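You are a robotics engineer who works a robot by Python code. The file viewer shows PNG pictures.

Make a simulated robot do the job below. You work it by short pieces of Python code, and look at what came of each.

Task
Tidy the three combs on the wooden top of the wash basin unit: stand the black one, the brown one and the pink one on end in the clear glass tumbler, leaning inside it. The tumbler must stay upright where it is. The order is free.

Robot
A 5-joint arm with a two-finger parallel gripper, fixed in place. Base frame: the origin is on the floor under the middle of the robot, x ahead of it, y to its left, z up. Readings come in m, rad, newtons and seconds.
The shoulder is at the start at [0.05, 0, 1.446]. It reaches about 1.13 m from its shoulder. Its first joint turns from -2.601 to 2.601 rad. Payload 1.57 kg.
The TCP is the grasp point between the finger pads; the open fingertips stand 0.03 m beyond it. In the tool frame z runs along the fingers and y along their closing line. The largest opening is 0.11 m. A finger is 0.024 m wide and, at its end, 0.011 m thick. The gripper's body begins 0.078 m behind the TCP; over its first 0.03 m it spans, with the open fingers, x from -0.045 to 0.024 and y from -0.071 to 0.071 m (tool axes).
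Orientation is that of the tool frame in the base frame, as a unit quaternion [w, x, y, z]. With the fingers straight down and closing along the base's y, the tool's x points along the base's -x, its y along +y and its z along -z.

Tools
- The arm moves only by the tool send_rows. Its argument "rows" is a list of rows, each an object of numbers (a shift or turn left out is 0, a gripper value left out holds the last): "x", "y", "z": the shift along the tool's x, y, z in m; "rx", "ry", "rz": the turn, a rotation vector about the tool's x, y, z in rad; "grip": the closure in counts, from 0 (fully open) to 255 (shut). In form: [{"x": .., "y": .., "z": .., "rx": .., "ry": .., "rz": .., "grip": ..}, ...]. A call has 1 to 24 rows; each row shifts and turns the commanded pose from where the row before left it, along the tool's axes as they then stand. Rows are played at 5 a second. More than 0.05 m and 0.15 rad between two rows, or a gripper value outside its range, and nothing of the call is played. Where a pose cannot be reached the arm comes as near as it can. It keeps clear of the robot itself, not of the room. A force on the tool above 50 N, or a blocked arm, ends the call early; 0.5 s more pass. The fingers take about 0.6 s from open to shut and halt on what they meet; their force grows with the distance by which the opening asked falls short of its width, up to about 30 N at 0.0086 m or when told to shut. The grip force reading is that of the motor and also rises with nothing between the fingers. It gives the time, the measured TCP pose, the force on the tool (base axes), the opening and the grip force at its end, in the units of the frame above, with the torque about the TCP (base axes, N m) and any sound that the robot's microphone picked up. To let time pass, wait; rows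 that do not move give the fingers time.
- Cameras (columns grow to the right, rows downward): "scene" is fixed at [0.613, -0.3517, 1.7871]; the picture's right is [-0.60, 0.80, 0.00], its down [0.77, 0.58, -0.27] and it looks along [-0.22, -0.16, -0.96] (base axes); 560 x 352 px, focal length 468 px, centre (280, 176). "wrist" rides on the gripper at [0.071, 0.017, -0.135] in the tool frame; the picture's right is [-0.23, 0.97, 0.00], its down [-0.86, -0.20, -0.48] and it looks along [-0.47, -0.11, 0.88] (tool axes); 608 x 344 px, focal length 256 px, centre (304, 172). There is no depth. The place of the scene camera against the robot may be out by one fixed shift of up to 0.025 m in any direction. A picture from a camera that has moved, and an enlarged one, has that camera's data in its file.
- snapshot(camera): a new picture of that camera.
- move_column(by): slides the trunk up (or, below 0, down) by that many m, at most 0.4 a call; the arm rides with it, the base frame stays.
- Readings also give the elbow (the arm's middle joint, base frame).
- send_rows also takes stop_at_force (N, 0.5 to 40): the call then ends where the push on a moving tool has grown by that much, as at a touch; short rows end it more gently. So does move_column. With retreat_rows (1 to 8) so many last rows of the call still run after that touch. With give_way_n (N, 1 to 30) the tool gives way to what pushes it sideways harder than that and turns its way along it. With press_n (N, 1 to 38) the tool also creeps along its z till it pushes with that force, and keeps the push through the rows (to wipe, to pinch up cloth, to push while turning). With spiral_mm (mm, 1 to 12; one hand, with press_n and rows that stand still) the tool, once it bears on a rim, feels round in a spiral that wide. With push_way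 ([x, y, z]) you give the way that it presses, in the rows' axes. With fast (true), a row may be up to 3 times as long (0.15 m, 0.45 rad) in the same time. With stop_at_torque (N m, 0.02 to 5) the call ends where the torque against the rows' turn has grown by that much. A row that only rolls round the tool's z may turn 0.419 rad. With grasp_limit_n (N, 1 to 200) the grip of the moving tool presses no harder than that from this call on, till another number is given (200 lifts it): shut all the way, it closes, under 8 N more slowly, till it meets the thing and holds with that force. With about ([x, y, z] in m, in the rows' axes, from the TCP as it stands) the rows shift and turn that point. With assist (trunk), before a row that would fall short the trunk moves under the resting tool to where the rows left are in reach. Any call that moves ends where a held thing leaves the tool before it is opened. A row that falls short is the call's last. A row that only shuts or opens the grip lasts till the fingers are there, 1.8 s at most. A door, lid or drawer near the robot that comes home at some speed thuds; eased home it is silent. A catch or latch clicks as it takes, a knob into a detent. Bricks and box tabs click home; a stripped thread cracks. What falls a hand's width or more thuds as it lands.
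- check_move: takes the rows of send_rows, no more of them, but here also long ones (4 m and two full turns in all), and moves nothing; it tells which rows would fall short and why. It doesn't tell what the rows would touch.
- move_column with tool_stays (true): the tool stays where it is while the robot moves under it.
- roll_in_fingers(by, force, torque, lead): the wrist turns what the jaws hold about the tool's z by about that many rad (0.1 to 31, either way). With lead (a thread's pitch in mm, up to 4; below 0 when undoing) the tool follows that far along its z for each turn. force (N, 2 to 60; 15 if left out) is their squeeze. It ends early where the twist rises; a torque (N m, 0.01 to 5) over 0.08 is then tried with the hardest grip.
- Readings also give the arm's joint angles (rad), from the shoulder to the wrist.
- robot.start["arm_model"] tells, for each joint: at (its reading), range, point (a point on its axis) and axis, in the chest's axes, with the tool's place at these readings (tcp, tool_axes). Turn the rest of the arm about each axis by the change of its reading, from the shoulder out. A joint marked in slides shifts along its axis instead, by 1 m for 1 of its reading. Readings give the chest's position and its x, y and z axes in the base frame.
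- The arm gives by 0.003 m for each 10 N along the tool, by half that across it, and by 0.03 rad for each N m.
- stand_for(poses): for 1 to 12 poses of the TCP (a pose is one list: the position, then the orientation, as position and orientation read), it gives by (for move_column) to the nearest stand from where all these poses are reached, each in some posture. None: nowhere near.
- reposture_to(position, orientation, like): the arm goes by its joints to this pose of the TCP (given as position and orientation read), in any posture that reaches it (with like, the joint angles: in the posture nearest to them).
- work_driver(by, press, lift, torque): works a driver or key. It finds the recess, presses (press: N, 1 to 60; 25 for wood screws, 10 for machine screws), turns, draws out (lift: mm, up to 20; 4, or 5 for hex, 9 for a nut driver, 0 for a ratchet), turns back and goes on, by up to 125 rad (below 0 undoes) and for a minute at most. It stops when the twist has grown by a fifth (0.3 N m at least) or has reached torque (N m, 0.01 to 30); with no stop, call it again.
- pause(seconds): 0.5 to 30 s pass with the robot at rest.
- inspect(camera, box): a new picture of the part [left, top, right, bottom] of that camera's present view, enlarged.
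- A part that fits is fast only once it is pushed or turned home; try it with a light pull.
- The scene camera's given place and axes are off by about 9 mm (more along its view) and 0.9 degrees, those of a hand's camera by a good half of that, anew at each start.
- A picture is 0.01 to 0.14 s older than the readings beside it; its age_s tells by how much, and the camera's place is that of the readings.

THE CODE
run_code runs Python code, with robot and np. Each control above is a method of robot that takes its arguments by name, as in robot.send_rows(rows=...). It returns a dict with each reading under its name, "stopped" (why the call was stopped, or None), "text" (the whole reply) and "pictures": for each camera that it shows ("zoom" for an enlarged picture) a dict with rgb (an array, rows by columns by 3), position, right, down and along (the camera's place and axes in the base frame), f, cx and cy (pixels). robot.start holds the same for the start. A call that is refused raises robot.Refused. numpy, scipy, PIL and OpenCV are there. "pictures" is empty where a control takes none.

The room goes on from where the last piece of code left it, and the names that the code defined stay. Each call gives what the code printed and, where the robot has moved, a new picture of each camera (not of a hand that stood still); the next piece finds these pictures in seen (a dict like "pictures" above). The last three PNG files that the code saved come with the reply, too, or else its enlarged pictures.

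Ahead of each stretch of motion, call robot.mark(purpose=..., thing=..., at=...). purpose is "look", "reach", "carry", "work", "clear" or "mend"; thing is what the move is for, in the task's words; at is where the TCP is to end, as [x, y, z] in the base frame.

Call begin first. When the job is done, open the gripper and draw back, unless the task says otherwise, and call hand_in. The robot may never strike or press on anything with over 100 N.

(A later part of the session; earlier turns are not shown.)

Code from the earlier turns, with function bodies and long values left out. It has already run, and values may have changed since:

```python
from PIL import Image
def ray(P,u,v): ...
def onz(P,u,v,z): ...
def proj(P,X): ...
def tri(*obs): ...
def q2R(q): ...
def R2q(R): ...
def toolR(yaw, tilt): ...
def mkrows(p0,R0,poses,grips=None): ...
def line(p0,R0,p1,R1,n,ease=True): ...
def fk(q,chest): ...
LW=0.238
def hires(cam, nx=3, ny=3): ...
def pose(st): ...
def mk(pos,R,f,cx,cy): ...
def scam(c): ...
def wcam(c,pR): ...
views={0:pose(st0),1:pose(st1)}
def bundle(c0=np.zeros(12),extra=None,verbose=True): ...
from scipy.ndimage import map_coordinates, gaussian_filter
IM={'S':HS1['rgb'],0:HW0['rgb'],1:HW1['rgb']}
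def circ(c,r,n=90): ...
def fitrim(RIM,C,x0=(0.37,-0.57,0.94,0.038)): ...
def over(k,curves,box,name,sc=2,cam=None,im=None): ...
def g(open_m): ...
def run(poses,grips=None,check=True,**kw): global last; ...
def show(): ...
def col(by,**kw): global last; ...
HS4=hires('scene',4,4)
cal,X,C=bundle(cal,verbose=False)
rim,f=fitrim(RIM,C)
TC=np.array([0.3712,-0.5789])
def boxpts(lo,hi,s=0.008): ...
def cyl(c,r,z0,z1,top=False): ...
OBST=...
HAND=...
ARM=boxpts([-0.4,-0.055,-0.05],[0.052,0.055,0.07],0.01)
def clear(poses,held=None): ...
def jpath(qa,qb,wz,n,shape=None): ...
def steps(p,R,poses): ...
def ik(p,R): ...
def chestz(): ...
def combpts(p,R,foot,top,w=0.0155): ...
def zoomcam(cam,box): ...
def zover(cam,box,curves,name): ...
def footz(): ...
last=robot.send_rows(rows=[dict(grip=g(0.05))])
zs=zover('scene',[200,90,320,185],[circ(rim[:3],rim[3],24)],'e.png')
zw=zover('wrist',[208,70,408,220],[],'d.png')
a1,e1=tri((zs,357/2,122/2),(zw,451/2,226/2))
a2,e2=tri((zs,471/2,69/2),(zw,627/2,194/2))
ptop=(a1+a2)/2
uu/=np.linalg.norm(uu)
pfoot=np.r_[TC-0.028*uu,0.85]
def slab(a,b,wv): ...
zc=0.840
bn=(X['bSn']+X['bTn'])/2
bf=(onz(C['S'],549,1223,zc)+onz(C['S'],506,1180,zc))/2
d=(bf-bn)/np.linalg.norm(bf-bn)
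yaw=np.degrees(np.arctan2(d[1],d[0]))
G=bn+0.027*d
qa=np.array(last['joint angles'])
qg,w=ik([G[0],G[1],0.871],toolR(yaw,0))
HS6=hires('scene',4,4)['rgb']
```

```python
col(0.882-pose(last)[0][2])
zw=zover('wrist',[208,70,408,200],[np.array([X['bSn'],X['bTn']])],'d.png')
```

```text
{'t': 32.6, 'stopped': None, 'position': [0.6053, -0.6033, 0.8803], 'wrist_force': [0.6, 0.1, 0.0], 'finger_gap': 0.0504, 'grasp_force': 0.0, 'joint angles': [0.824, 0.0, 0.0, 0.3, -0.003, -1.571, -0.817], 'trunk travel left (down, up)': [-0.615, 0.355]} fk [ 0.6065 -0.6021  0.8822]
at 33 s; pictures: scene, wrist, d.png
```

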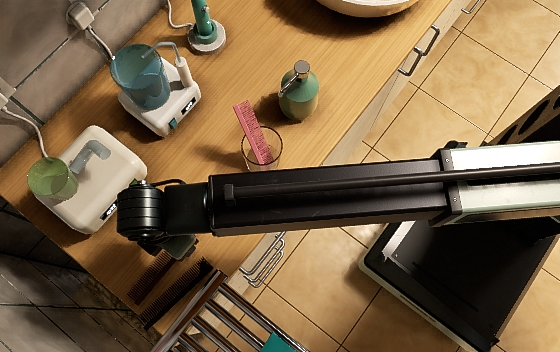

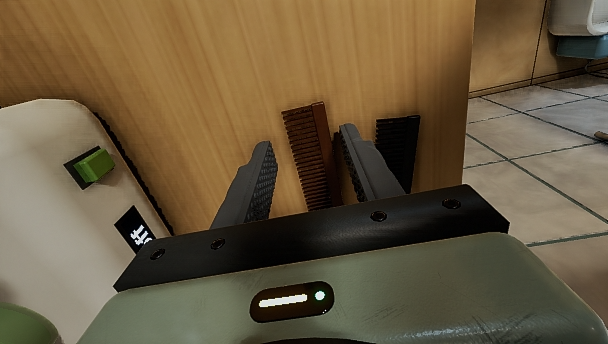

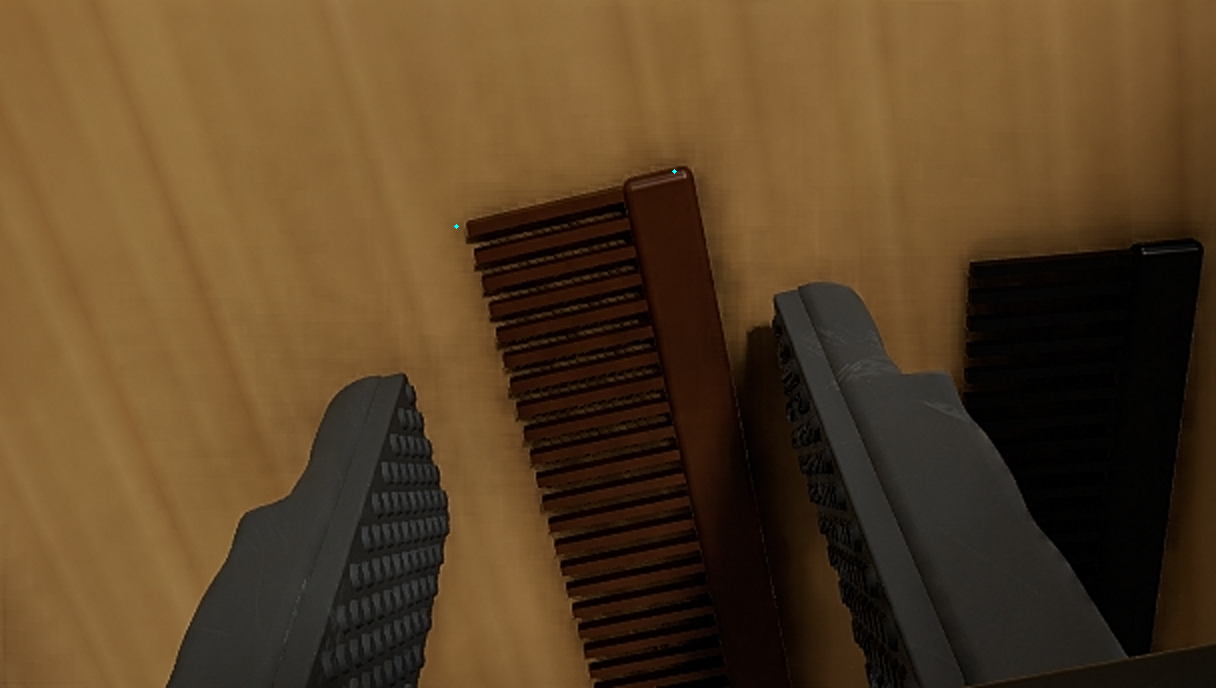

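```python
col(-0.011,stop_at_force=3)
last=robot.send_rows(rows=[dict(grip=255)],grasp_limit_n=15);show()
zwb=zover('wrist',[208,70,408,200],[],'d.png')
zs=zover('scene',[205,92,315,185],[circ(rim[:3],rim[3],24),circ([TC[0],TC[1],0.848],0.032,24)],'e.png')
```

```text
{'t': 33.9, 'stopped': None, 'position': [0.6057, -0.6018, 0.8713], 'wrist_force': [-0.7, 0.2, 0.0], 'finger_gap': 0.0504, 'grasp_force': 0.1, 'joint angles': [0.824, 0.0, 0.0, 0.3, -0.003, -1.571, -0.817], 'trunk travel left (down, up)': [-0.604, 0.366]} fk [ 0.6065 -0.6021  0.8712]
{'t': 35.3, 'stopped': None, 'position': [0.6057, -0.6018, 0.8713], 'wrist_force': [-0.3, 0.1, -0.2], 'finger_gap': 0.0313, 'grasp_force': 13.1, 'joint angles': [0.824, 0.0, 0.0, 0.3, -0.003, -1.571, -0.817], 'trunk travel left (down, up)': [-0.604, 0.366]} fk [ 0.6065 -0.6021  0.8712]
at 35 s; pictures: scene, wrist, d.png, e.png
```

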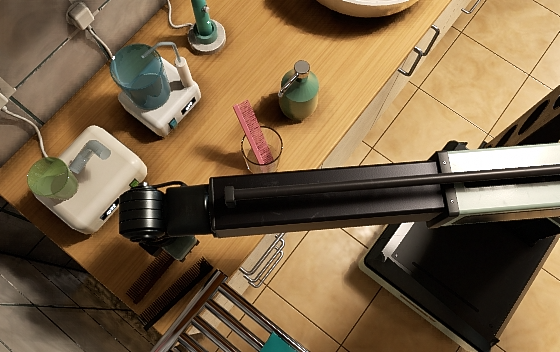

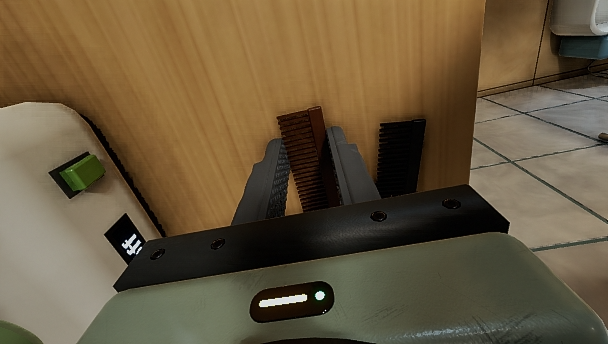

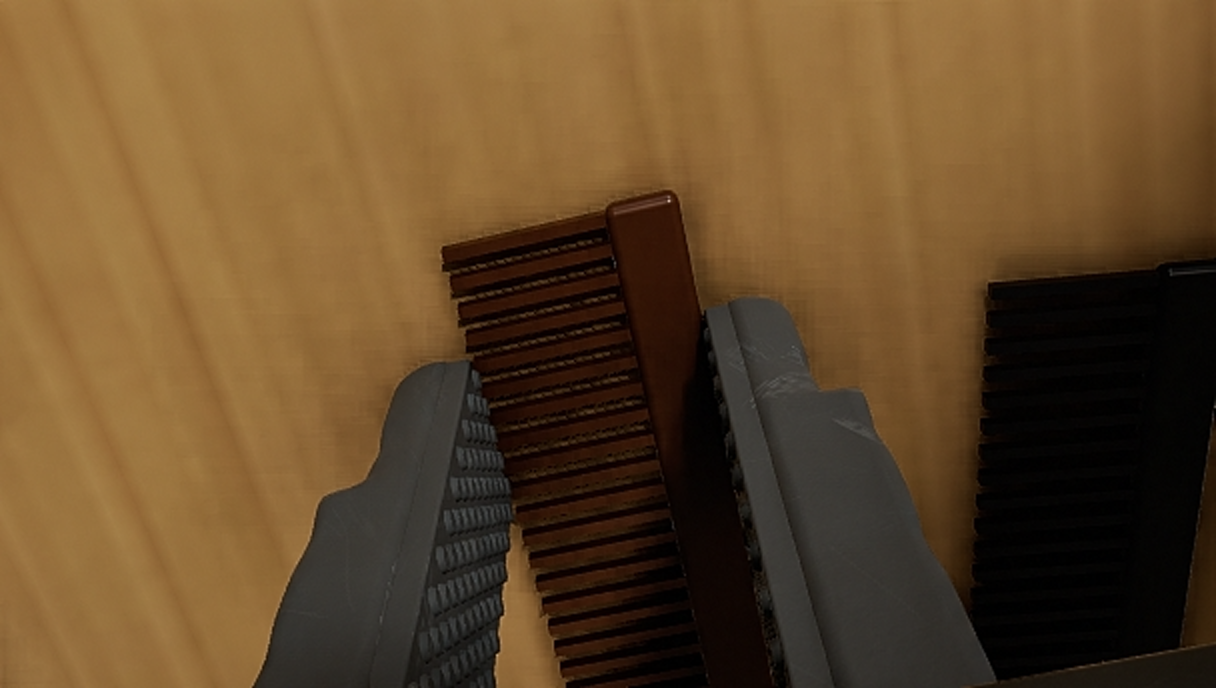

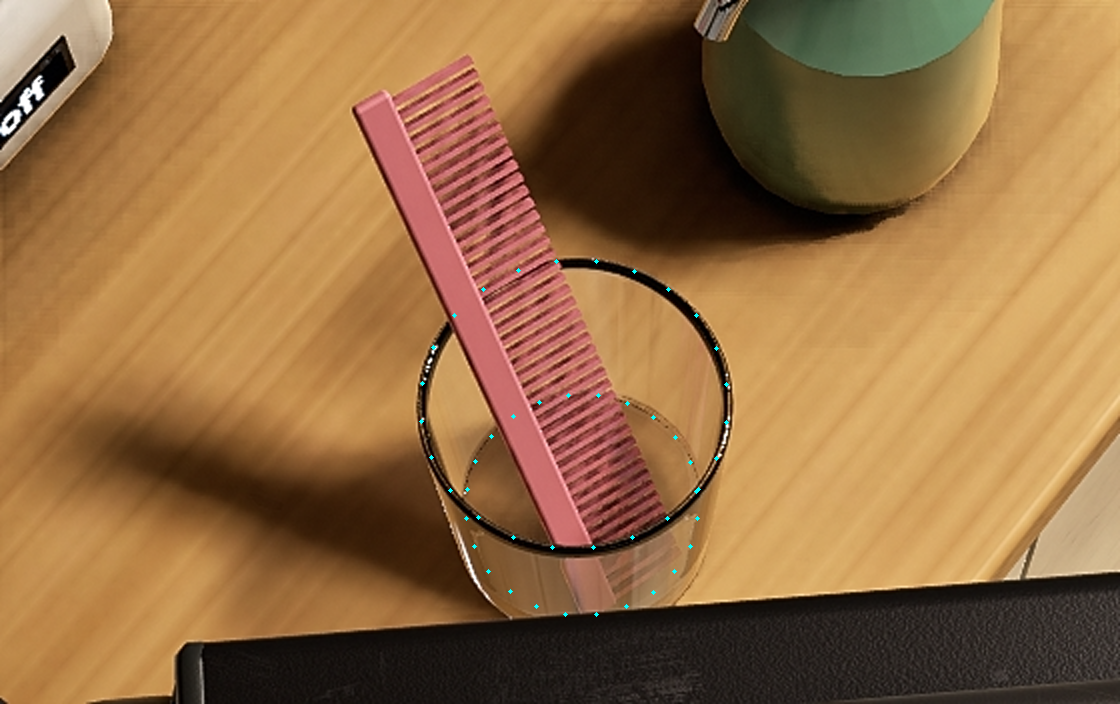

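```python
p,R=pose(last);foot_t=np.array([(R.T@(bf-p))[0],0,0.029]);top_t=np.array([(R.T@(bn-p))[0],0,0.029]);print(foot_t,top_t)
held=boxpts([foot_t[0],-0.016,0.026],[top_t[0],0.016,0.032],0.004)
qa=np.array(last['joint angles'])
for PSI in (64,67):
    U=-np.array([np.cos(np.radians(PSI)),np.sin(np.radians(PSI))])
    Rr=toolR(PSI,-62);pr=np.r_[TC-0.020*U,0.867]-Rr@foot_t
    qb,w=ik(pr,Rr);print(qb,w,pr)
for wz in (1.23,1.25):
  for shape in (None,[-0.6,0,0,-0.7,0.1,0,0],[-0.4,0,0,-0.2,0.1,0,0]):
    P=jpath(qa,qb,wz,15,shape);print(wz,shape,clear(P,held),steps(*fk(qa,[0,0,wz]),P))
print(clear([fk(qb,[0,0,z]) for z in np.linspace(1.25,w[2],10)],held))
```

```text
[-0.1424  0.      0.029 ] [0.027 0.    0.029]
[ 0.7917  0.      0.      0.055  -1.0576 -1.2737 -1.7343] [ 0.454  -0.4091  1.1181] [ 0.3619 -0.598   1.0063]
[ 0.7979  0.      0.      0.0458 -1.0479 -1.2228 -1.7649] [ 0.445  -0.405   1.1181] [ 0.3629 -0.5985  1.0063]
1.23 None {('hand', 'rack'): (0.037, 2), ('arm', 'rack'): (0.065, 7), ('hand', 'tumbler'): (0.069, 7), ('hand', 'pink'): (0.062, 9), ('comb', 'pink'): (0.061, 8), ('comb', 'tumbler'): (0.029, 12), ('comb', 'soap'): (0.069, 14)} (np.float64(0.023284696056093155), np.float64(0.12926404520911797))
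1.23 [-0.6, 0, 0, -0.7, 0.1, 0, 0] {('hand', 'rack'): (0.053, 3), ('arm', 'rack'): (0.065, 9), ('hand', 'neb'): (0.072, 3), ('hand', 'pink'): (0.061, 10), ('comb', 'pink'): (0.062, 13), ('comb', 'tumbler'): (0.03, 12), ('comb', 'soap'): (0.069, 14)} (np.float64(0.024720881656526115), np.float64(0.12915579530912477))
1.23 [-0.4, 0, 0, -0.2, 0.1, 0, 0] {('hand', 'rack'): (0.042, 2), ('arm', 'rack'): (0.065, 8), ('hand', 'tumbler'): (0.075, 7), ('hand', 'pink'): (0.059, 9), ('comb', 'pink'): (0.063, 8), ('comb', 'tumbler'): (0.03, 11), ('comb', 'soap'): (0.069, 14)} (np.float64(0.023280556461348908), np.float64(0.1291557953091245))
1.25 None {('hand', 'rack'): (0.041, 2), ('comb', 'pink'): (0.076, 14), ('hand', 'pink'): (0.074, 8), ('comb', 'tumbler'): (0.046, 11), ('comb', 'soap'): (0.075, 14)} (np.float64(0.023284696056093155), np.float64(0.12926404520911797))
1.25 [-0.6, 0, 0, -0.7, 0.1, 0, 0] {('hand', 'rack'): (0.055, 0), ('hand', 'pink'): (0.077, 9), ('comb', 'tumbler'): (0.05, 12), ('comb', 'pink'): (0.074, 13), ('comb', 'soap'): (0.075, 14)} (np.float64(0.024720881656526115), np.float64(0.12915579530912477))
1.25 [-0.4, 0, 0, -0.2, 0.1, 0, 0] {('hand', 'rack'): (0.046, 2), ('hand', 'pink'): (0.073, 8), ('comb', 'pink'): (0.075, 13), ('comb', 'tumbler'): (0.047, 11), ('comb', 'soap'): (0.075, 14)} (np.float64(0.023280556461348908), np.float64(0.1291557953091245))
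{('comb', 'tumbler'): (0.011, 5), ('comb', 'soap'): (0.047, 9), ('comb', 'pink'): (0.001, 9), ('hand', 'soap'): (0.028, 9), ('hand', 'pink'): (0.018, 9), ('hand', 'tumbler'): (0.05, 9)}
at 35 s; pictures: none, as the robot has not moved
```

```python
robot.mark(purpose='carry',thing='brown comb',at=[float(v) for v in pr])
col(1.24-chestz())
assert last['finger_gap']>0.029 and not last['stopped']
run(jpath(np.array(last['joint angles']),qb,chestz(),15,[-0.6,0,0,-0.7,0.1,0,0]))
zs=zover('scene',[190,75,330,185],[combpts(*pose(last),foot_t,top_t),circ(rim[:3],rim[3],24)],'e.png')
zw=zover('wrist',[208,70,408,200],[],'d.png')
print(pose(last)[0]+pose(last)[1]@foot_t, np.array(last['position'])+q2R(last['orientation'])@foot_t,TC-0.02*U)
```

```text
{'t': 37.3, 'stopped': None, 'position': [0.6058, -0.6024, 1.0], 'wrist_force': [0.4, 0.9, -0.1], 'finger_gap': 0.0313, 'grasp_force': 12.8, 'joint angles': [0.824, 0.0, 0.0, 0.3, -0.005, -1.571, -0.817], 'trunk travel left (down, up)': [-0.735, 0.235]} fk [ 0.6061 -0.6025  1.0022]
{'t': 40.8, 'stopped': None, 'position': [0.3623, -0.5982, 1.1284], 'wrist_force': [-0.6, 0.2, -1.0], 'finger_gap': 0.0313, 'grasp_force': 13.2, 'joint angles': [0.801, 0.0, 0.0, 0.045, -1.044, -1.22, -1.768], 'trunk travel left (down, up)': [-0.735, 0.235]} fk [ 0.3614 -0.5988  1.1278]
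[ 0.3776 -0.5605  0.9886] [ 0.3787 -0.5598  0.9892] [ 0.379  -0.5605]
at 41 s; pictures: scene, wrist, e.png, d.png
```

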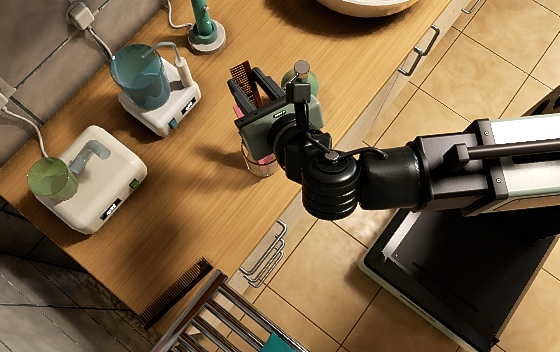

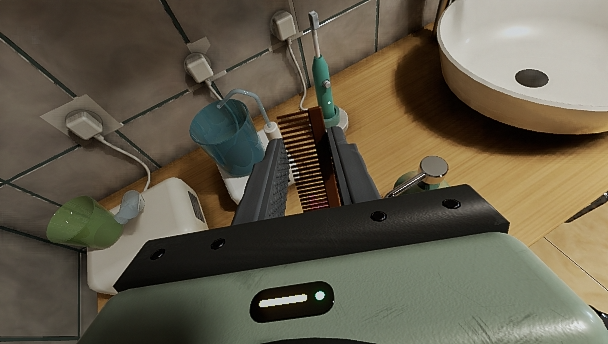

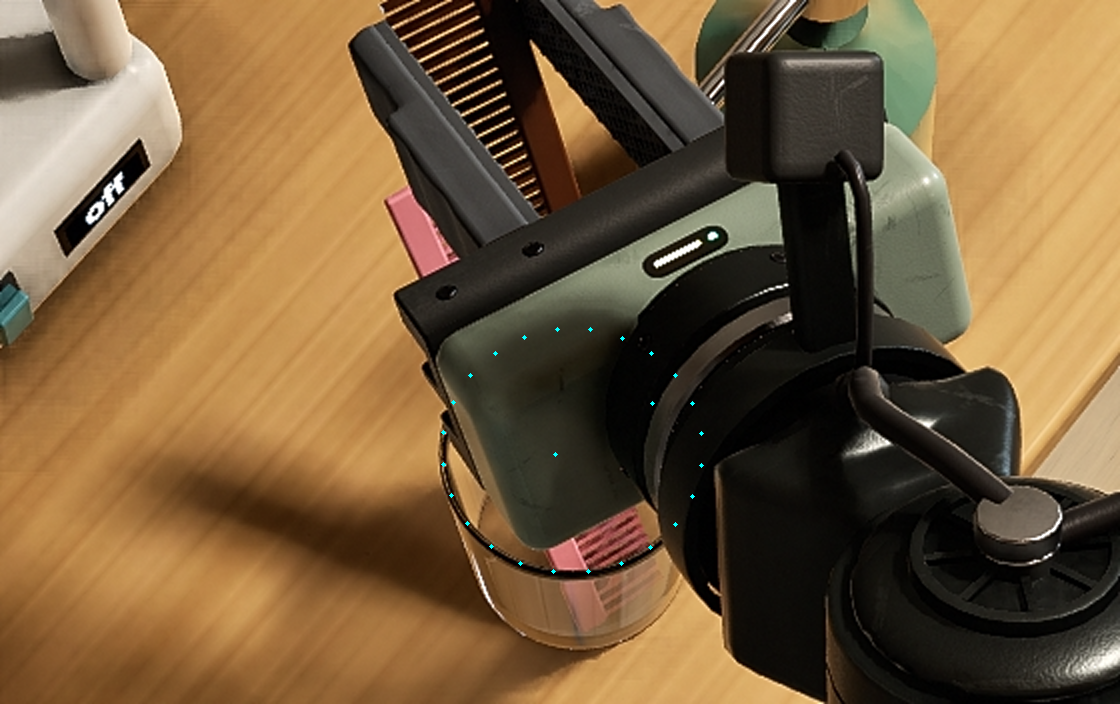

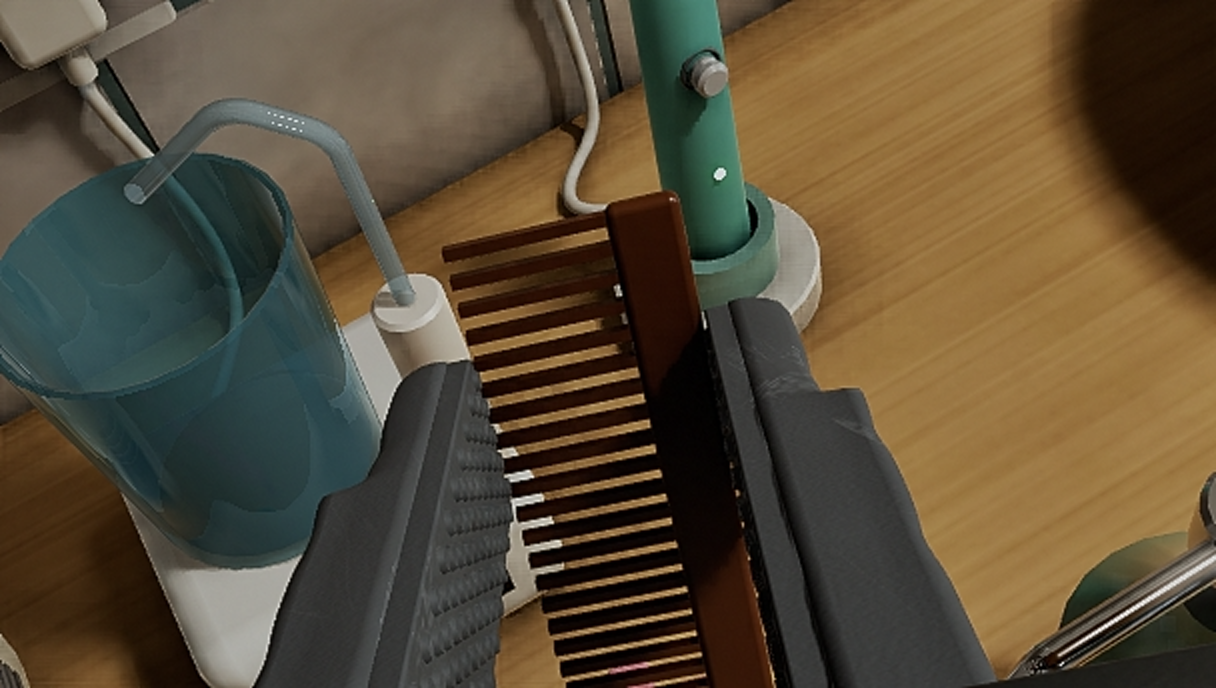

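```python
col(0.876-footz())
col(0.866-footz(),stop_at_force=1.5);print(footz())
zs=zover('scene',[200,90,320,185],[circ(rim[:3],rim[3],24)],'e.png')
zw=zover('wrist',[208,70,408,220],[],'d.png')
```

```text
{'t': 42.6, 'stopped': None, 'position': [0.3637, -0.5995, 1.0135], 'wrist_force': [0.5, 0.2, -0.1], 'finger_gap': 0.0313, 'grasp_force': 13.1, 'joint angles': [0.801, 0.0, 0.0, 0.047, -1.044, -1.22, -1.766], 'trunk travel left (down, up)': [-0.622, 0.348]} fk [ 0.3628 -0.6003  1.0148]
{'t': 43.7, 'stopped': None, 'position': [0.3634, -0.5991, 1.0058], 'wrist_force': [-0.4, 0.4, -0.2], 'finger_gap': 0.0313, 'grasp_force': 12.9, 'joint angles': [0.801, 0.0, 0.0, 0.045, -1.042, -1.22, -1.768], 'trunk travel left (down, up)': [-0.612, 0.358]} fk [ 0.3615 -0.5987  1.0044]
0.8652584186919028
at 44 s; pictures: scene, wrist, e.png, d.png
```

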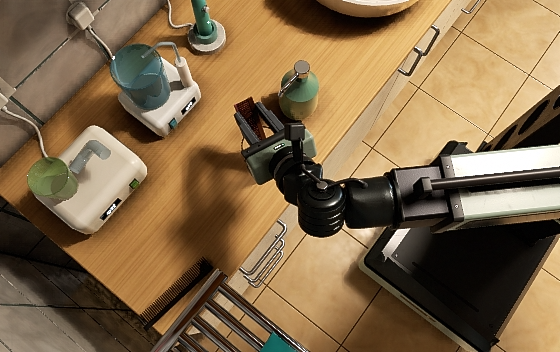

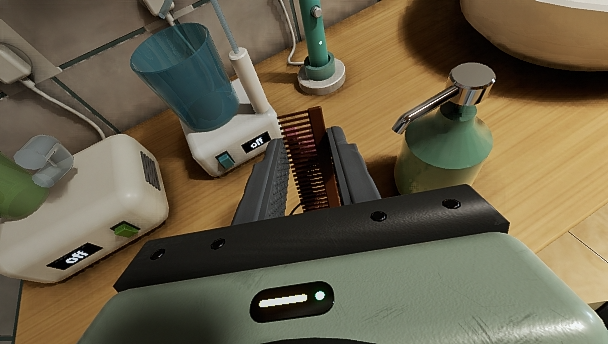

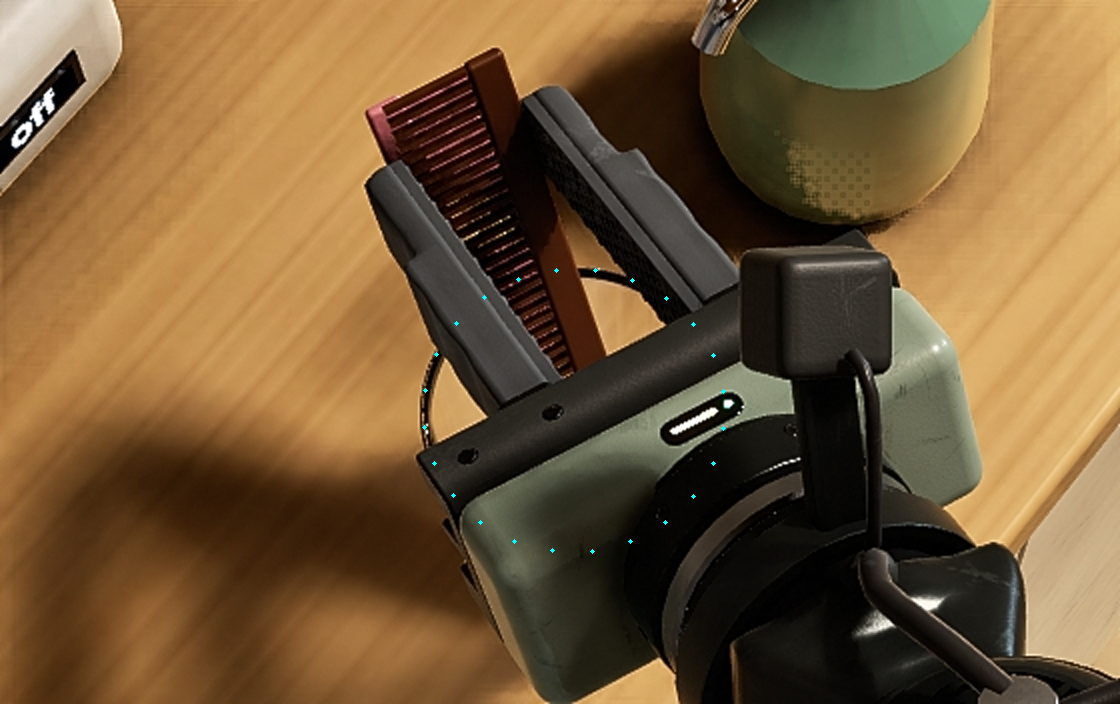

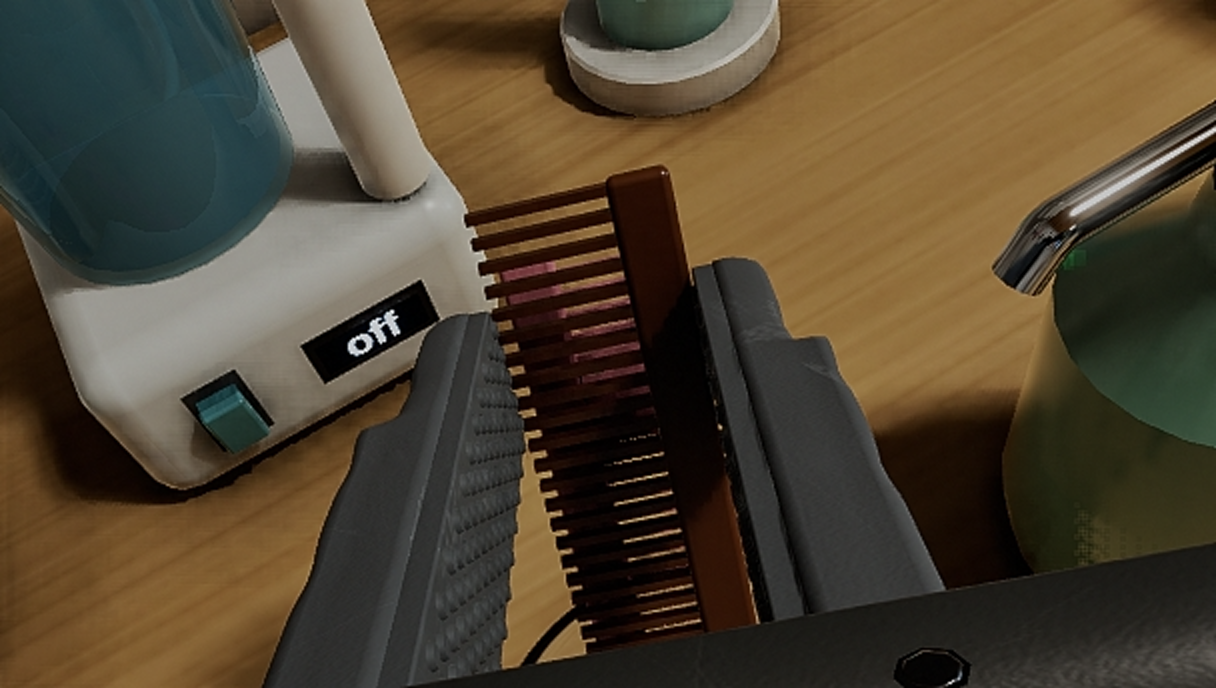

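```python
robot.mark(purpose='clear',thing='brown comb',at=[float(v) for v in pose(last)[0]])
last=robot.send_rows(rows=[dict(grip=g(0.05))]);show()
zs=zover('scene',[200,85,320,180],[circ(rim[:3],rim[3],24)],'e.png')
zw=zover('wrist',[208,70,408,220],[],'d.png')
```

```text
{'t': 44.4, 'stopped': None, 'position': [0.3634, -0.5992, 1.0057], 'wrist_force': [-0.3, -0.1, 0.6], 'finger_gap': 0.0502, 'grasp_force': 0.1, 'joint angles': [0.801, 0.0, 0.0, 0.045, -1.04, -1.22, -1.768], 'trunk travel left (down, up)': [-0.612, 0.358]} fk [ 0.3617 -0.5985  1.004 ]
at 44 s; pictures: scene, wrist, e.png, d.png
```

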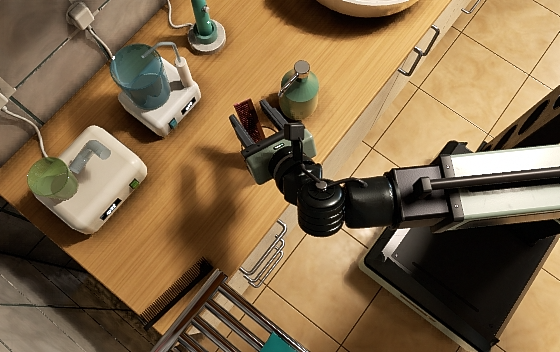

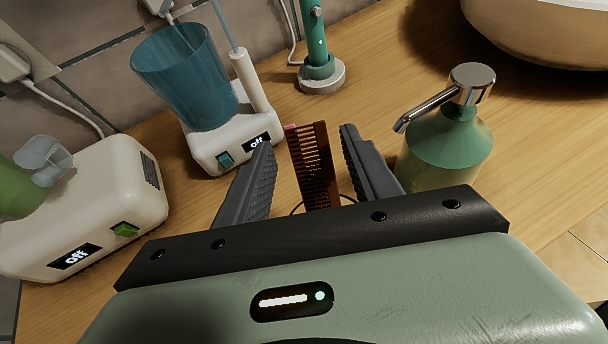

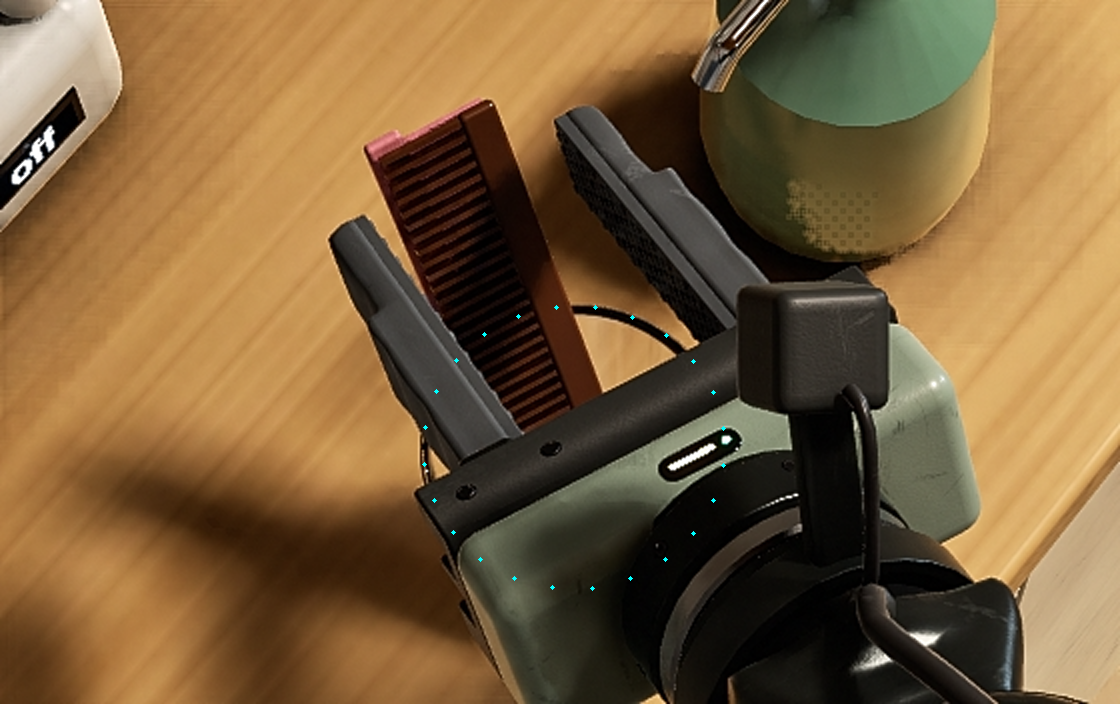

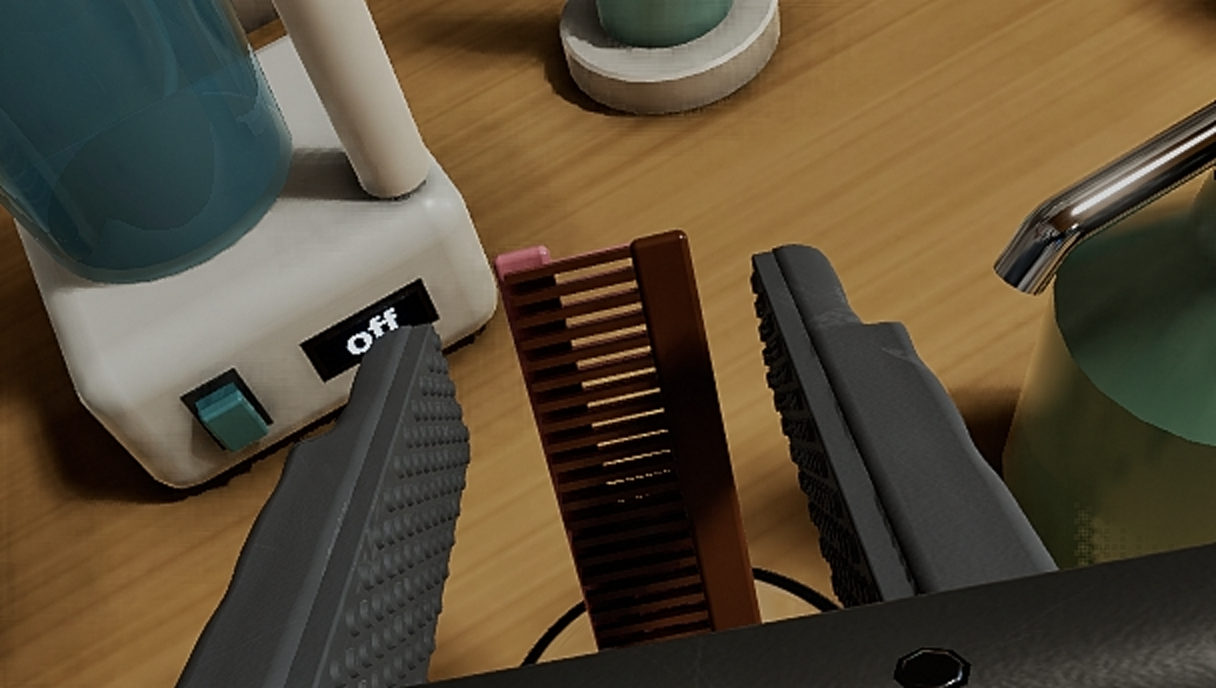

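```python
b1,e1=tri((zs,380/2,160/2),(zw,502/2,278/2));b2,e2=tri((zs,493/2,100/2),(zw,686/2,232/2));print(b1,e1,b2,e2,tri((zs,364/2,148/2),(zw,495/2,259/2)))
OBST['brown']=slab(pfoot+[0,0,0.006],(b1+b2)/2,b2-b1)
c6=wcam(cal,views[6]);print(onz(c6,1535,359,zc),onz(c6,1416,370,zc),onz(C['S'],854,1069,zc),onz(C['S'],811,1026,zc))
kn=(onz(c6,1535,359,zc)+onz(c6,1416,370,zc)+onz(C['S'],854,1069,zc)+onz(C['S'],811,1026,zc))/4
d=onz(C['S'],586,1324,zc)-onz(C['S'],854,1069,zc);print(np.linalg.norm(d));d/=np.linalg.norm(d);kf=kn+0.169*d;yaw=np.degrees(np.arctan2(d[1],d[0]));print(kn,kf,yaw)
qa=np.array(last['joint angles'])
for A in (20,22,26,24):
    Rg=toolR(yaw,A);pg=kn+0.017*d-Rg@np.array([0.012,0,0.03]);qg,w=ik(pg,Rg);print(A,pg,qg,w,clear([fk(qg,[0,0,z]) for z in np.linspace(1.2,w[2],6)]))
for wz in (1.17,1.19,1.21):
  for shape in (None,[0.5,0,0,0,-0.3,0,0],[0,0,0,-0.4,-0.3,0,0]):
    P=jpath(qa,qg,wz,14,shape);print(wz,shape,clear(P),steps(*fk(qa,[0,0,wz]),P))
```

```text
[ 0.3582 -0.6471  0.9911] [0.0007, 0.0007] [ 0.329  -0.6345  0.9927] [0.0008, 0.0008] (array([ 0.3574, -0.6527,  0.9899]), [0.001, 0.001])
[ 0.6059 -0.5165  0.84  ] [ 0.6014 -0.5483  0.84  ] [ 0.6053 -0.5188  0.84  ] [ 0.6021 -0.549   0.84  ]
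0.1697014775196
[ 0.6037 -0.5331  0.84  ] [ 0.771  -0.5571  0.84  ] -8.140397749647631
20 [ 0.6215 -0.5357  0.8723] [ 0.8181  0.      0.      0.1982  0.2239 -1.3007 -0.7066] [ 0.5409 -0.5242  1.0959] {('hand', 'rack'): (0.001, 1), ('arm', 'rack'): (0.021, 5)}
22 [ 0.6204 -0.5355  0.8723] [ 0.8259  0.      0.      0.1913  0.2499 -1.2762 -0.7212] [ 0.5321 -0.5229  1.093 ] {('hand', 'rack'): (0.001, 2), ('arm', 'rack'): (0.026, 2), ('hand', 'tumbler'): (0.08, 5)}
26 [ 0.6182 -0.5352  0.8722] [ 0.8417  0.      0.      0.1779  0.3043 -1.2288 -0.7526] [ 0.5149 -0.5204  1.0861] {('hand', 'rack'): (0.002, 0), ('arm', 'rack'): (0.038, 5), ('hand', 'tumbler'): (0.069, 5)}
24 [ 0.6193 -0.5354  0.8723] [ 0.8338  0.      0.      0.1846  0.2767 -1.2522 -0.7365] [ 0.5234 -0.5217  1.0897] {('hand', 'rack'): (0.001, 1), ('arm', 'rack'): (0.032, 5), ('hand', 'tumbler'): (0.075, 5)}
1.17 None {('hand', 'soap'): (0.044, 0), ('hand', 'pink'): (0.034, 3), ('hand', 'brown'): (0.032, 3), ('arm', 'rack'): (0.026, 9), ('hand', 'tumbler'): (0.012, 5), ('hand', 'rack'): (0.001, 13)} (np.float64(0.026484774842253294), np.float64(0.16888806878217166))
1.17 [0.5, 0, 0, 0, -0.3, 0, 0] {('hand', 'soap'): (0.044, 0), ('hand', 'pink'): (0.029, 4), ('hand', 'brown'): (0.027, 4), ('arm', 'rack'): (0.028, 9), ('hand', 'tumbler'): (0.013, 5), ('hand', 'rack'): (0.001, 13)} (np.float64(0.027836193588445888), np.float64(0.17216740737850947))
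1.17 [0, 0, 0, -0.4, -0.3, 0, 0] {('hand', 'soap'): (0.043, 0), ('hand', 'pink'): (0.035, 4), ('hand', 'brown'): (0.032, 3), ('hand', 'tumbler'): (0.009, 5), ('arm', 'rack'): (0.028, 10), ('hand', 'rack'): (0.001, 13)} (np.float64(0.028226646941667367), np.float64(0.17234196062913057))
1.19 None {('hand', 'soap'): (0.055, 0), ('hand', 'pink'): (0.046, 3), ('hand', 'brown'): (0.043, 3), ('arm', 'rack'): (0.035, 9), ('hand', 'tumbler'): (0.028, 5), ('hand', 'rack'): (0.001, 13)} (np.float64(0.026484774842253294), np.float64(0.16888806878217166))
1.19 [0.5, 0, 0, 0, -0.3, 0, 0] {('hand', 'soap'): (0.056, 0), ('hand', 'pink'): (0.041, 4), ('hand', 'brown'): (0.039, 4), ('arm', 'rack'): (0.037, 9), ('hand', 'tumbler'): (0.029, 6), ('hand', 'rack'): (0.001, 13)} (np.float64(0.027836193588445888), np.float64(0.17216740737850947))
1.19 [0, 0, 0, -0.4, -0.3, 0, 0] {('hand', 'soap'): (0.054, 1), ('hand', 'pink'): (0.046, 4), ('hand', 'brown'): (0.044, 3), ('arm', 'rack'): (0.036, 10), ('hand', 'tumbler'): (0.025, 6), ('hand', 'rack'): (0.001, 13)} (np.float64(0.028226646941667367), np.float64(0.17234196062913057))
1.21 None {('hand', 'soap'): (0.068, 1), ('hand', 'pink'): (0.057, 3), ('hand', 'brown'): (0.055, 3), ('hand', 'tumbler'): (0.046, 5), ('arm', 'rack'): (0.05, 9), ('hand', 'rack'): (0.002, 13)} (np.float64(0.026484774842253294), np.float64(0.16888806878217166))
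1.21 [0.5, 0, 0, 0, -0.3, 0, 0] {('hand', 'soap'): (0.069, 1), ('hand', 'pink'): (0.052, 4), ('hand', 'brown'): (0.05, 4), ('arm', 'rack'): (0.052, 9), ('hand', 'tumbler'): (0.047, 6), ('hand', 'rack'): (0.002, 13)} (np.float64(0.027836193588445888), np.float64(0.17216740737850947))
1.21 [0, 0, 0, -0.4, -0.3, 0, 0] {('hand', 'soap'): (0.067, 1), ('hand', 'pink'): (0.058, 4), ('hand', 'brown'): (0.056, 4), ('hand', 'tumbler'): (0.044, 6), ('arm', 'rack'): (0.051, 10), ('hand', 'rack'): (0.002, 13)} (np.float64(0.028226646941667367), np.float64(0.17234196062913057))
at 44 s; pictures: none, as the robot has not moved
```

```python
from scipy.optimize import minimize
from scipy.ndimage import distance_transform_edt
lo=np.array([0.1,-0.95,0.8]);hs=0.005;shp=(170,170,120)
def field():
    occ=np.ones(shp,bool)
    for v in OBST.values():
        I=np.round((v-lo)/hs).astype(int);I=I[np.all((I>=0)&(I<shp),1)];occ[tuple(I.T)]=False
    return distance_transform_edt(occ)*hs
DF=field()
def dist(P): return map_coordinates(DF,((P-lo)/hs).T,order=1,mode='nearest')
Hs=HAND[::5];As=ARM[::5]
def bez(qa,qb,c,wz,n,ease=True):
    idx=[0,3,4,5,6];c1=qa+(qb-qa)/3;c2=qa+2*(qb-qa)/3;c1[idx]+=c[:5];c2[idx]+=c[5:];Q=[]
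    for i in range(1,n+1):
        s=i/n
        if ease: s=0.6*s+0.4*(3*s*s-2*s**3)
        Q.append((1-s)**3*qa+3*s*(1-s)**2*c1+3*s*s*(1-s)*c2+s**3*qb)
    return [fk(q,[0,0,wz]) for q in Q],np.array(Q)
SC=np.array([0.1,0.06,0.25,0.25,0.3]*2)
def plan(qa,qb,wz,held=None,want=0.04):
    def cost(c):
        P,Q=bez(qa,qb,c*SC,wz,12,False);t=0
        for (p,R),q in zip(P,Q):
            w=p-LW*R[:,2];cs,sn=np.cos(q[0]),np.sin(q[0])
            for pts in [Hs@R.T+p,As@np.array([[cs,-sn,0],[sn,cs,0],[0,0,1]])+w]+([held[::5]@R.T+p] if held is not None else []):
                t+=max(0,want-dist(pts).min())**2*1e4
            t+=max(0,0.01-q[3])**2*1e5
        return t+0.1*c@c
    s=minimize(cost,np.zeros(10),method='L-BFGS-B',options=dict(maxiter=30,eps=1e-2));return s.x*SC
wz=chestz();cc=plan(qa,qg,wz);print(cc)
P,Q=bez(qa,qg,cc,wz,20);print(clear(P),steps(*pose(last),P));print(np.array([np.r_[p+0.03*R[:,2],p-LW*R[:,2]] for p,R in P]))
```

```text
[-0.1325  0.0382 -0.0149  1.0134  0.0184  0.1338 -0.067  -0.0373  0.0629
 -0.0062]
{('hand', 'tumbler'): (0.036, 1), ('hand', 'soap'): (0.065, 0), ('hand', 'pink'): (0.016, 0), ('hand', 'brown'): (0.013, 0), ('arm', 'rack'): (0.032, 19), ('hand', 'rack'): (0.01, 19), ('hand', 'neb'): (0.07, 10)} (np.float64(0.035971231843553), np.float64(0.14279645476706282))
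[[ 0.3894 -0.6319  0.986   0.4531 -0.407   1.1172]
 [ 0.4281 -0.6383  0.983   0.4627 -0.4089  1.1172]
 [ 0.4641 -0.6421  0.9809  0.4712 -0.4115  1.1172]
 [ 0.495  -0.6439  0.979   0.478  -0.4149  1.1172]
 [ 0.5191 -0.6446  0.9766  0.4826 -0.4194  1.1172]
 [ 0.5357 -0.6449  0.9728  0.485  -0.4249  1.1172]
 [ 0.5451 -0.645   0.9668  0.4852 -0.4314  1.1172]
 [ 0.5484 -0.6446  0.9584  0.4834 -0.4387  1.1172]
 [ 0.5472 -0.6431  0.9475  0.4804 -0.4468  1.1172]
 [ 0.5435 -0.6398  0.9347  0.4766 -0.4552  1.1172]
 [ 0.5391 -0.634   0.9209  0.4729 -0.4639  1.1172]
 [ 0.5359 -0.6257  0.9073  0.47   -0.4726  1.1172]
 [ 0.5355 -0.6151  0.8949  0.4687 -0.481   1.1172]
 [ 0.5387 -0.603   0.8846  0.4695 -0.4892  1.1172]
 [ 0.5462 -0.5901  0.8769  0.4729 -0.4968  1.1172]
 [ 0.5579 -0.5774  0.8719  0.479  -0.5037  1.1172]
 [ 0.5733 -0.5654  0.8694  0.4876 -0.5097  1.1172]
 [ 0.5915 -0.5545  0.8691  0.4984 -0.5148  1.1172]
 [ 0.6114 -0.5451  0.8702  0.5107 -0.5188  1.1172]
 [ 0.6314 -0.5371  0.8724  0.5235 -0.5217  1.1172]]
at 44 s; pictures: none, as the robot has not moved
```

```python
def boxedges(lo,hi,n=14):
    out=[]
    for ax in range(3):
        o=[a for a in range(3) if a!=ax]
        for i in (lo,hi):
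            for j in (lo,hi):
                P=np.zeros((n,3));P[:,ax]=np.linspace(lo[ax],hi[ax],n);P[:,o[0]]=i[o[0]];P[:,o[1]]=j[o[1]];out.append(P)
    return np.vstack(out)
M=np.vstack([boxedges([-0.024,-0.058,-0.135],[0.024,0.058,-0.078]),circ([0,0,-0.15],0.042,40),circ([0,0,-0.175],0.042,40),boxedges([-0.055,-0.02,-0.135],[-0.024,0.02,-0.09],6)])
p,R=pose(last)
zs2=zover('scene',[215,110,385,250],[M@R.T+p],'e.png')
p,R=views[4];over('S',[M@R.T+p],[560,380,920,700],'d.png',3,im=HS4['rgb'])
p,R=views[6];over('S',[M@R.T+p],[400,780,820,1060],'c2.png',3,im=HS6)
```

```text
at 44 s; pictures: e.png, d.png, c2.png
```

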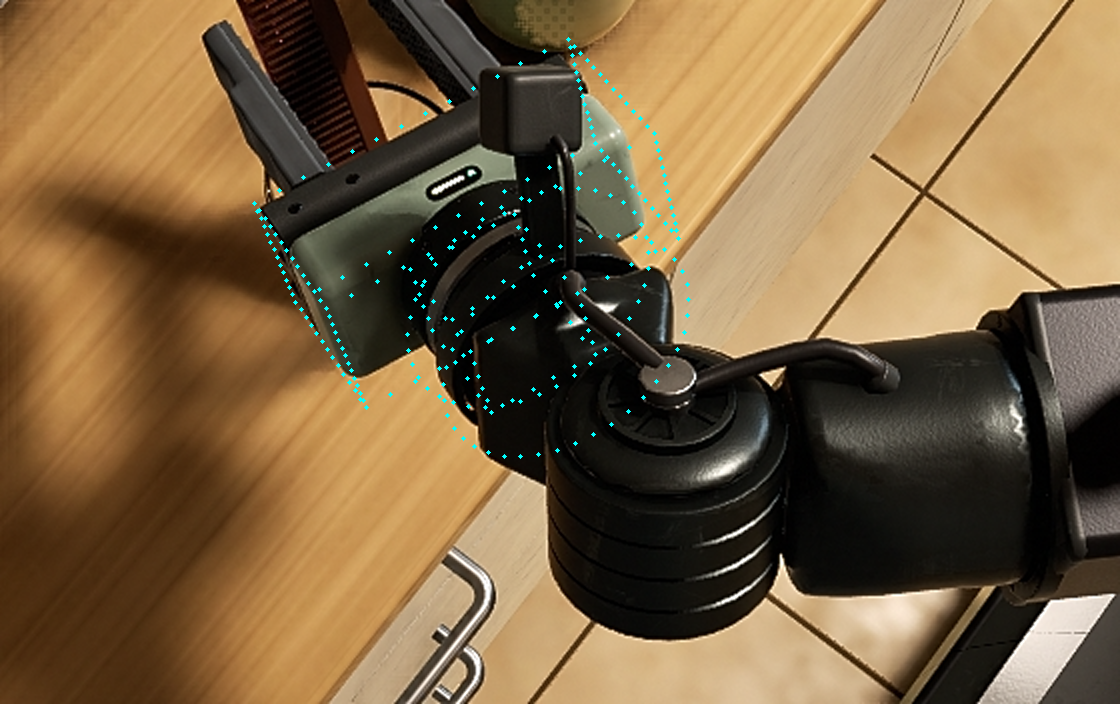

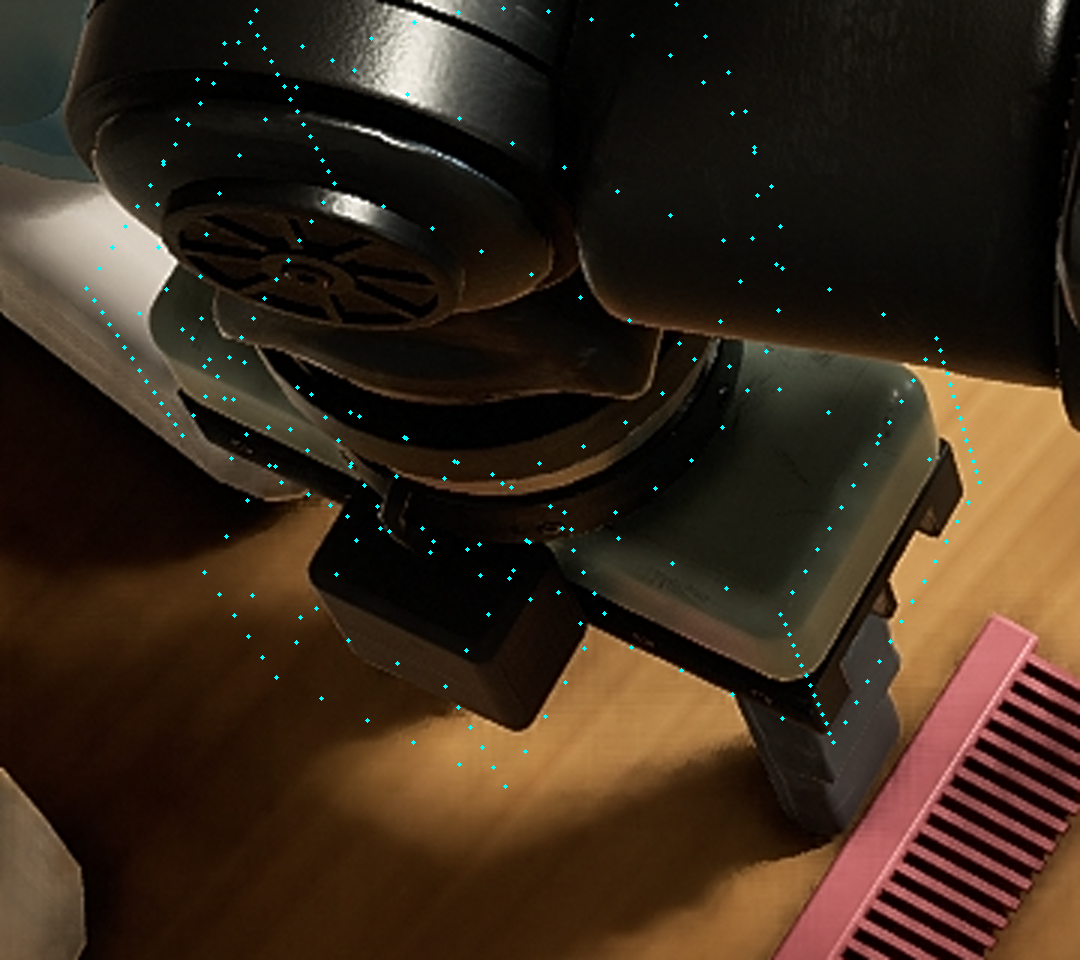

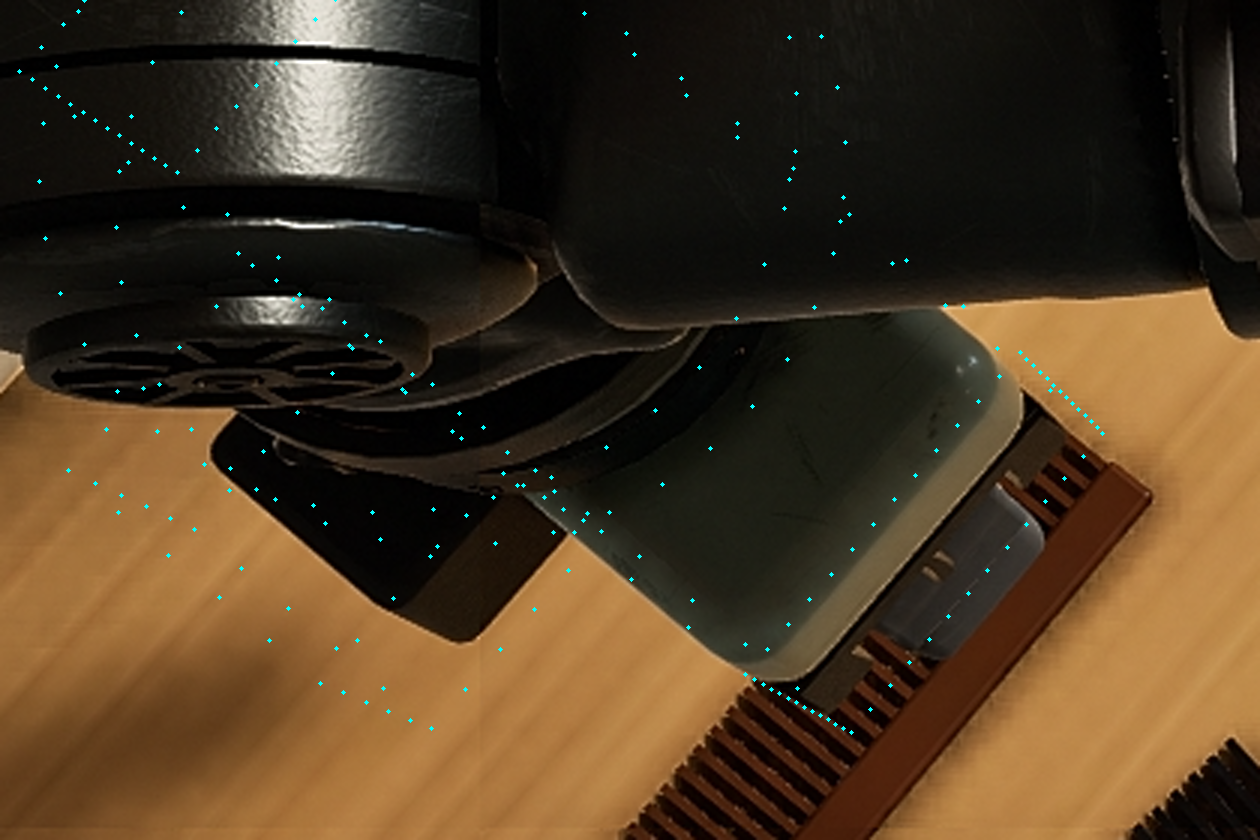

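```python
HAND=np.vstack([boxpts([-0.012,-0.042,-0.078],[0.012,0.042,0.0]),boxpts([-0.012,-0.036,0],[0.012,0.036,0.03],0.005),boxpts([-0.024,-0.058,-0.135],[0.024,0.058,-0.078]),boxpts([-0.05,-0.02,-0.135],[0,0.02,-0.085]),boxpts([0.02,-0.01,-0.17],[0.095,0.042,-0.118]),cyl([0,0],0.046,-0.238,-0.135)])
Hs=HAND[::5]
cc=plan(qa,qg,wz,want=0.035);print(cc)
P,Q=bez(qa,qg,cc,wz,21);print(clear(P),steps(*pose(last),P));print(np.array([np.r_[p+0.03*R[:,2],p-LW*R[:,2]] for p,R in P]))
print(clear([pose(last)]),clear(P[2:-2]))
print(robot.check_move(rows=mkrows(*pose(last),P))['text'])
```

```text
[-0.2997 -0.0511 -0.1245  0.5361 -0.1097  0.0652 -0.0746 -0.0292  0.1031
 -0.0112]
{('hand', 'tumbler'): (0.027, 2), ('hand', 'soap'): (0.054, 0), ('hand', 'pink'): (0.026, 0), ('hand', 'brown'): (0.022, 0), ('arm', 'rack'): (0.032, 20), ('hand', 'rack'): (0.027, 20)} (np.float64(0.02862159656472075), np.float64(0.13852426046353622))
[[ 0.3804 -0.6174  0.9857  0.453  -0.3954  1.1172]
 [ 0.41   -0.6101  0.9811  0.4624 -0.3853  1.1172]
 [ 0.4382 -0.6015  0.9759  0.4709 -0.3762  1.1172]
 [ 0.4635 -0.5924  0.97    0.4779 -0.3689  1.1172]
 [ 0.4849 -0.5836  0.9635  0.4834 -0.3641  1.1172]
 [ 0.502  -0.5759  0.9561  0.4872 -0.3622  1.1172]
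 [ 0.5146 -0.5697  0.9478  0.4895 -0.3635  1.1172]
 [ 0.5233 -0.5652  0.9387  0.4903 -0.368   1.1172]
 [ 0.5287 -0.5623  0.9289  0.49   -0.3755  1.1172]
 [ 0.5318 -0.5605  0.9187  0.4889 -0.3857  1.1172]
 [ 0.5337 -0.5595  0.9084  0.4872 -0.3979  1.1172]
 [ 0.5356 -0.5586  0.8986  0.4855 -0.4118  1.1172]
 [ 0.5384 -0.5577  0.8897  0.4842 -0.4267  1.1172]
 [ 0.5429 -0.5565  0.8822  0.4838 -0.442   1.1172]
 [ 0.5497 -0.5548  0.8762  0.4846 -0.4572  1.1172]
 [ 0.5589 -0.5527  0.8721  0.4871 -0.4716  1.1172]
 [ 0.5706 -0.5503  0.8697  0.4913 -0.485   1.1172]
 [ 0.5844 -0.5474  0.8688  0.4974 -0.4968  1.1172]
 [ 0.5997 -0.5442  0.8692  0.5052 -0.507   1.1172]
 [ 0.6157 -0.5407  0.8705  0.5141 -0.5153  1.1172]
 [ 0.6314 -0.5371  0.8724  0.5235 -0.5217  1.1172]]
{('hand', 'tumbler'): (0.047, 0), ('hand', 'soap'): (0.026, 0), ('hand', 'pink'): (0.016, 0), ('hand', 'brown'): (0.013, 0)} {('hand', 'tumbler'): (0.027, 0), ('hand', 'pink'): (0.049, 0), ('hand', 'brown'): (0.048, 0), ('arm', 'rack'): (0.035, 15), ('hand', 'rack'): (0.039, 16)}
every row is in reach
at 44 s; pictures: scene, wrist
```

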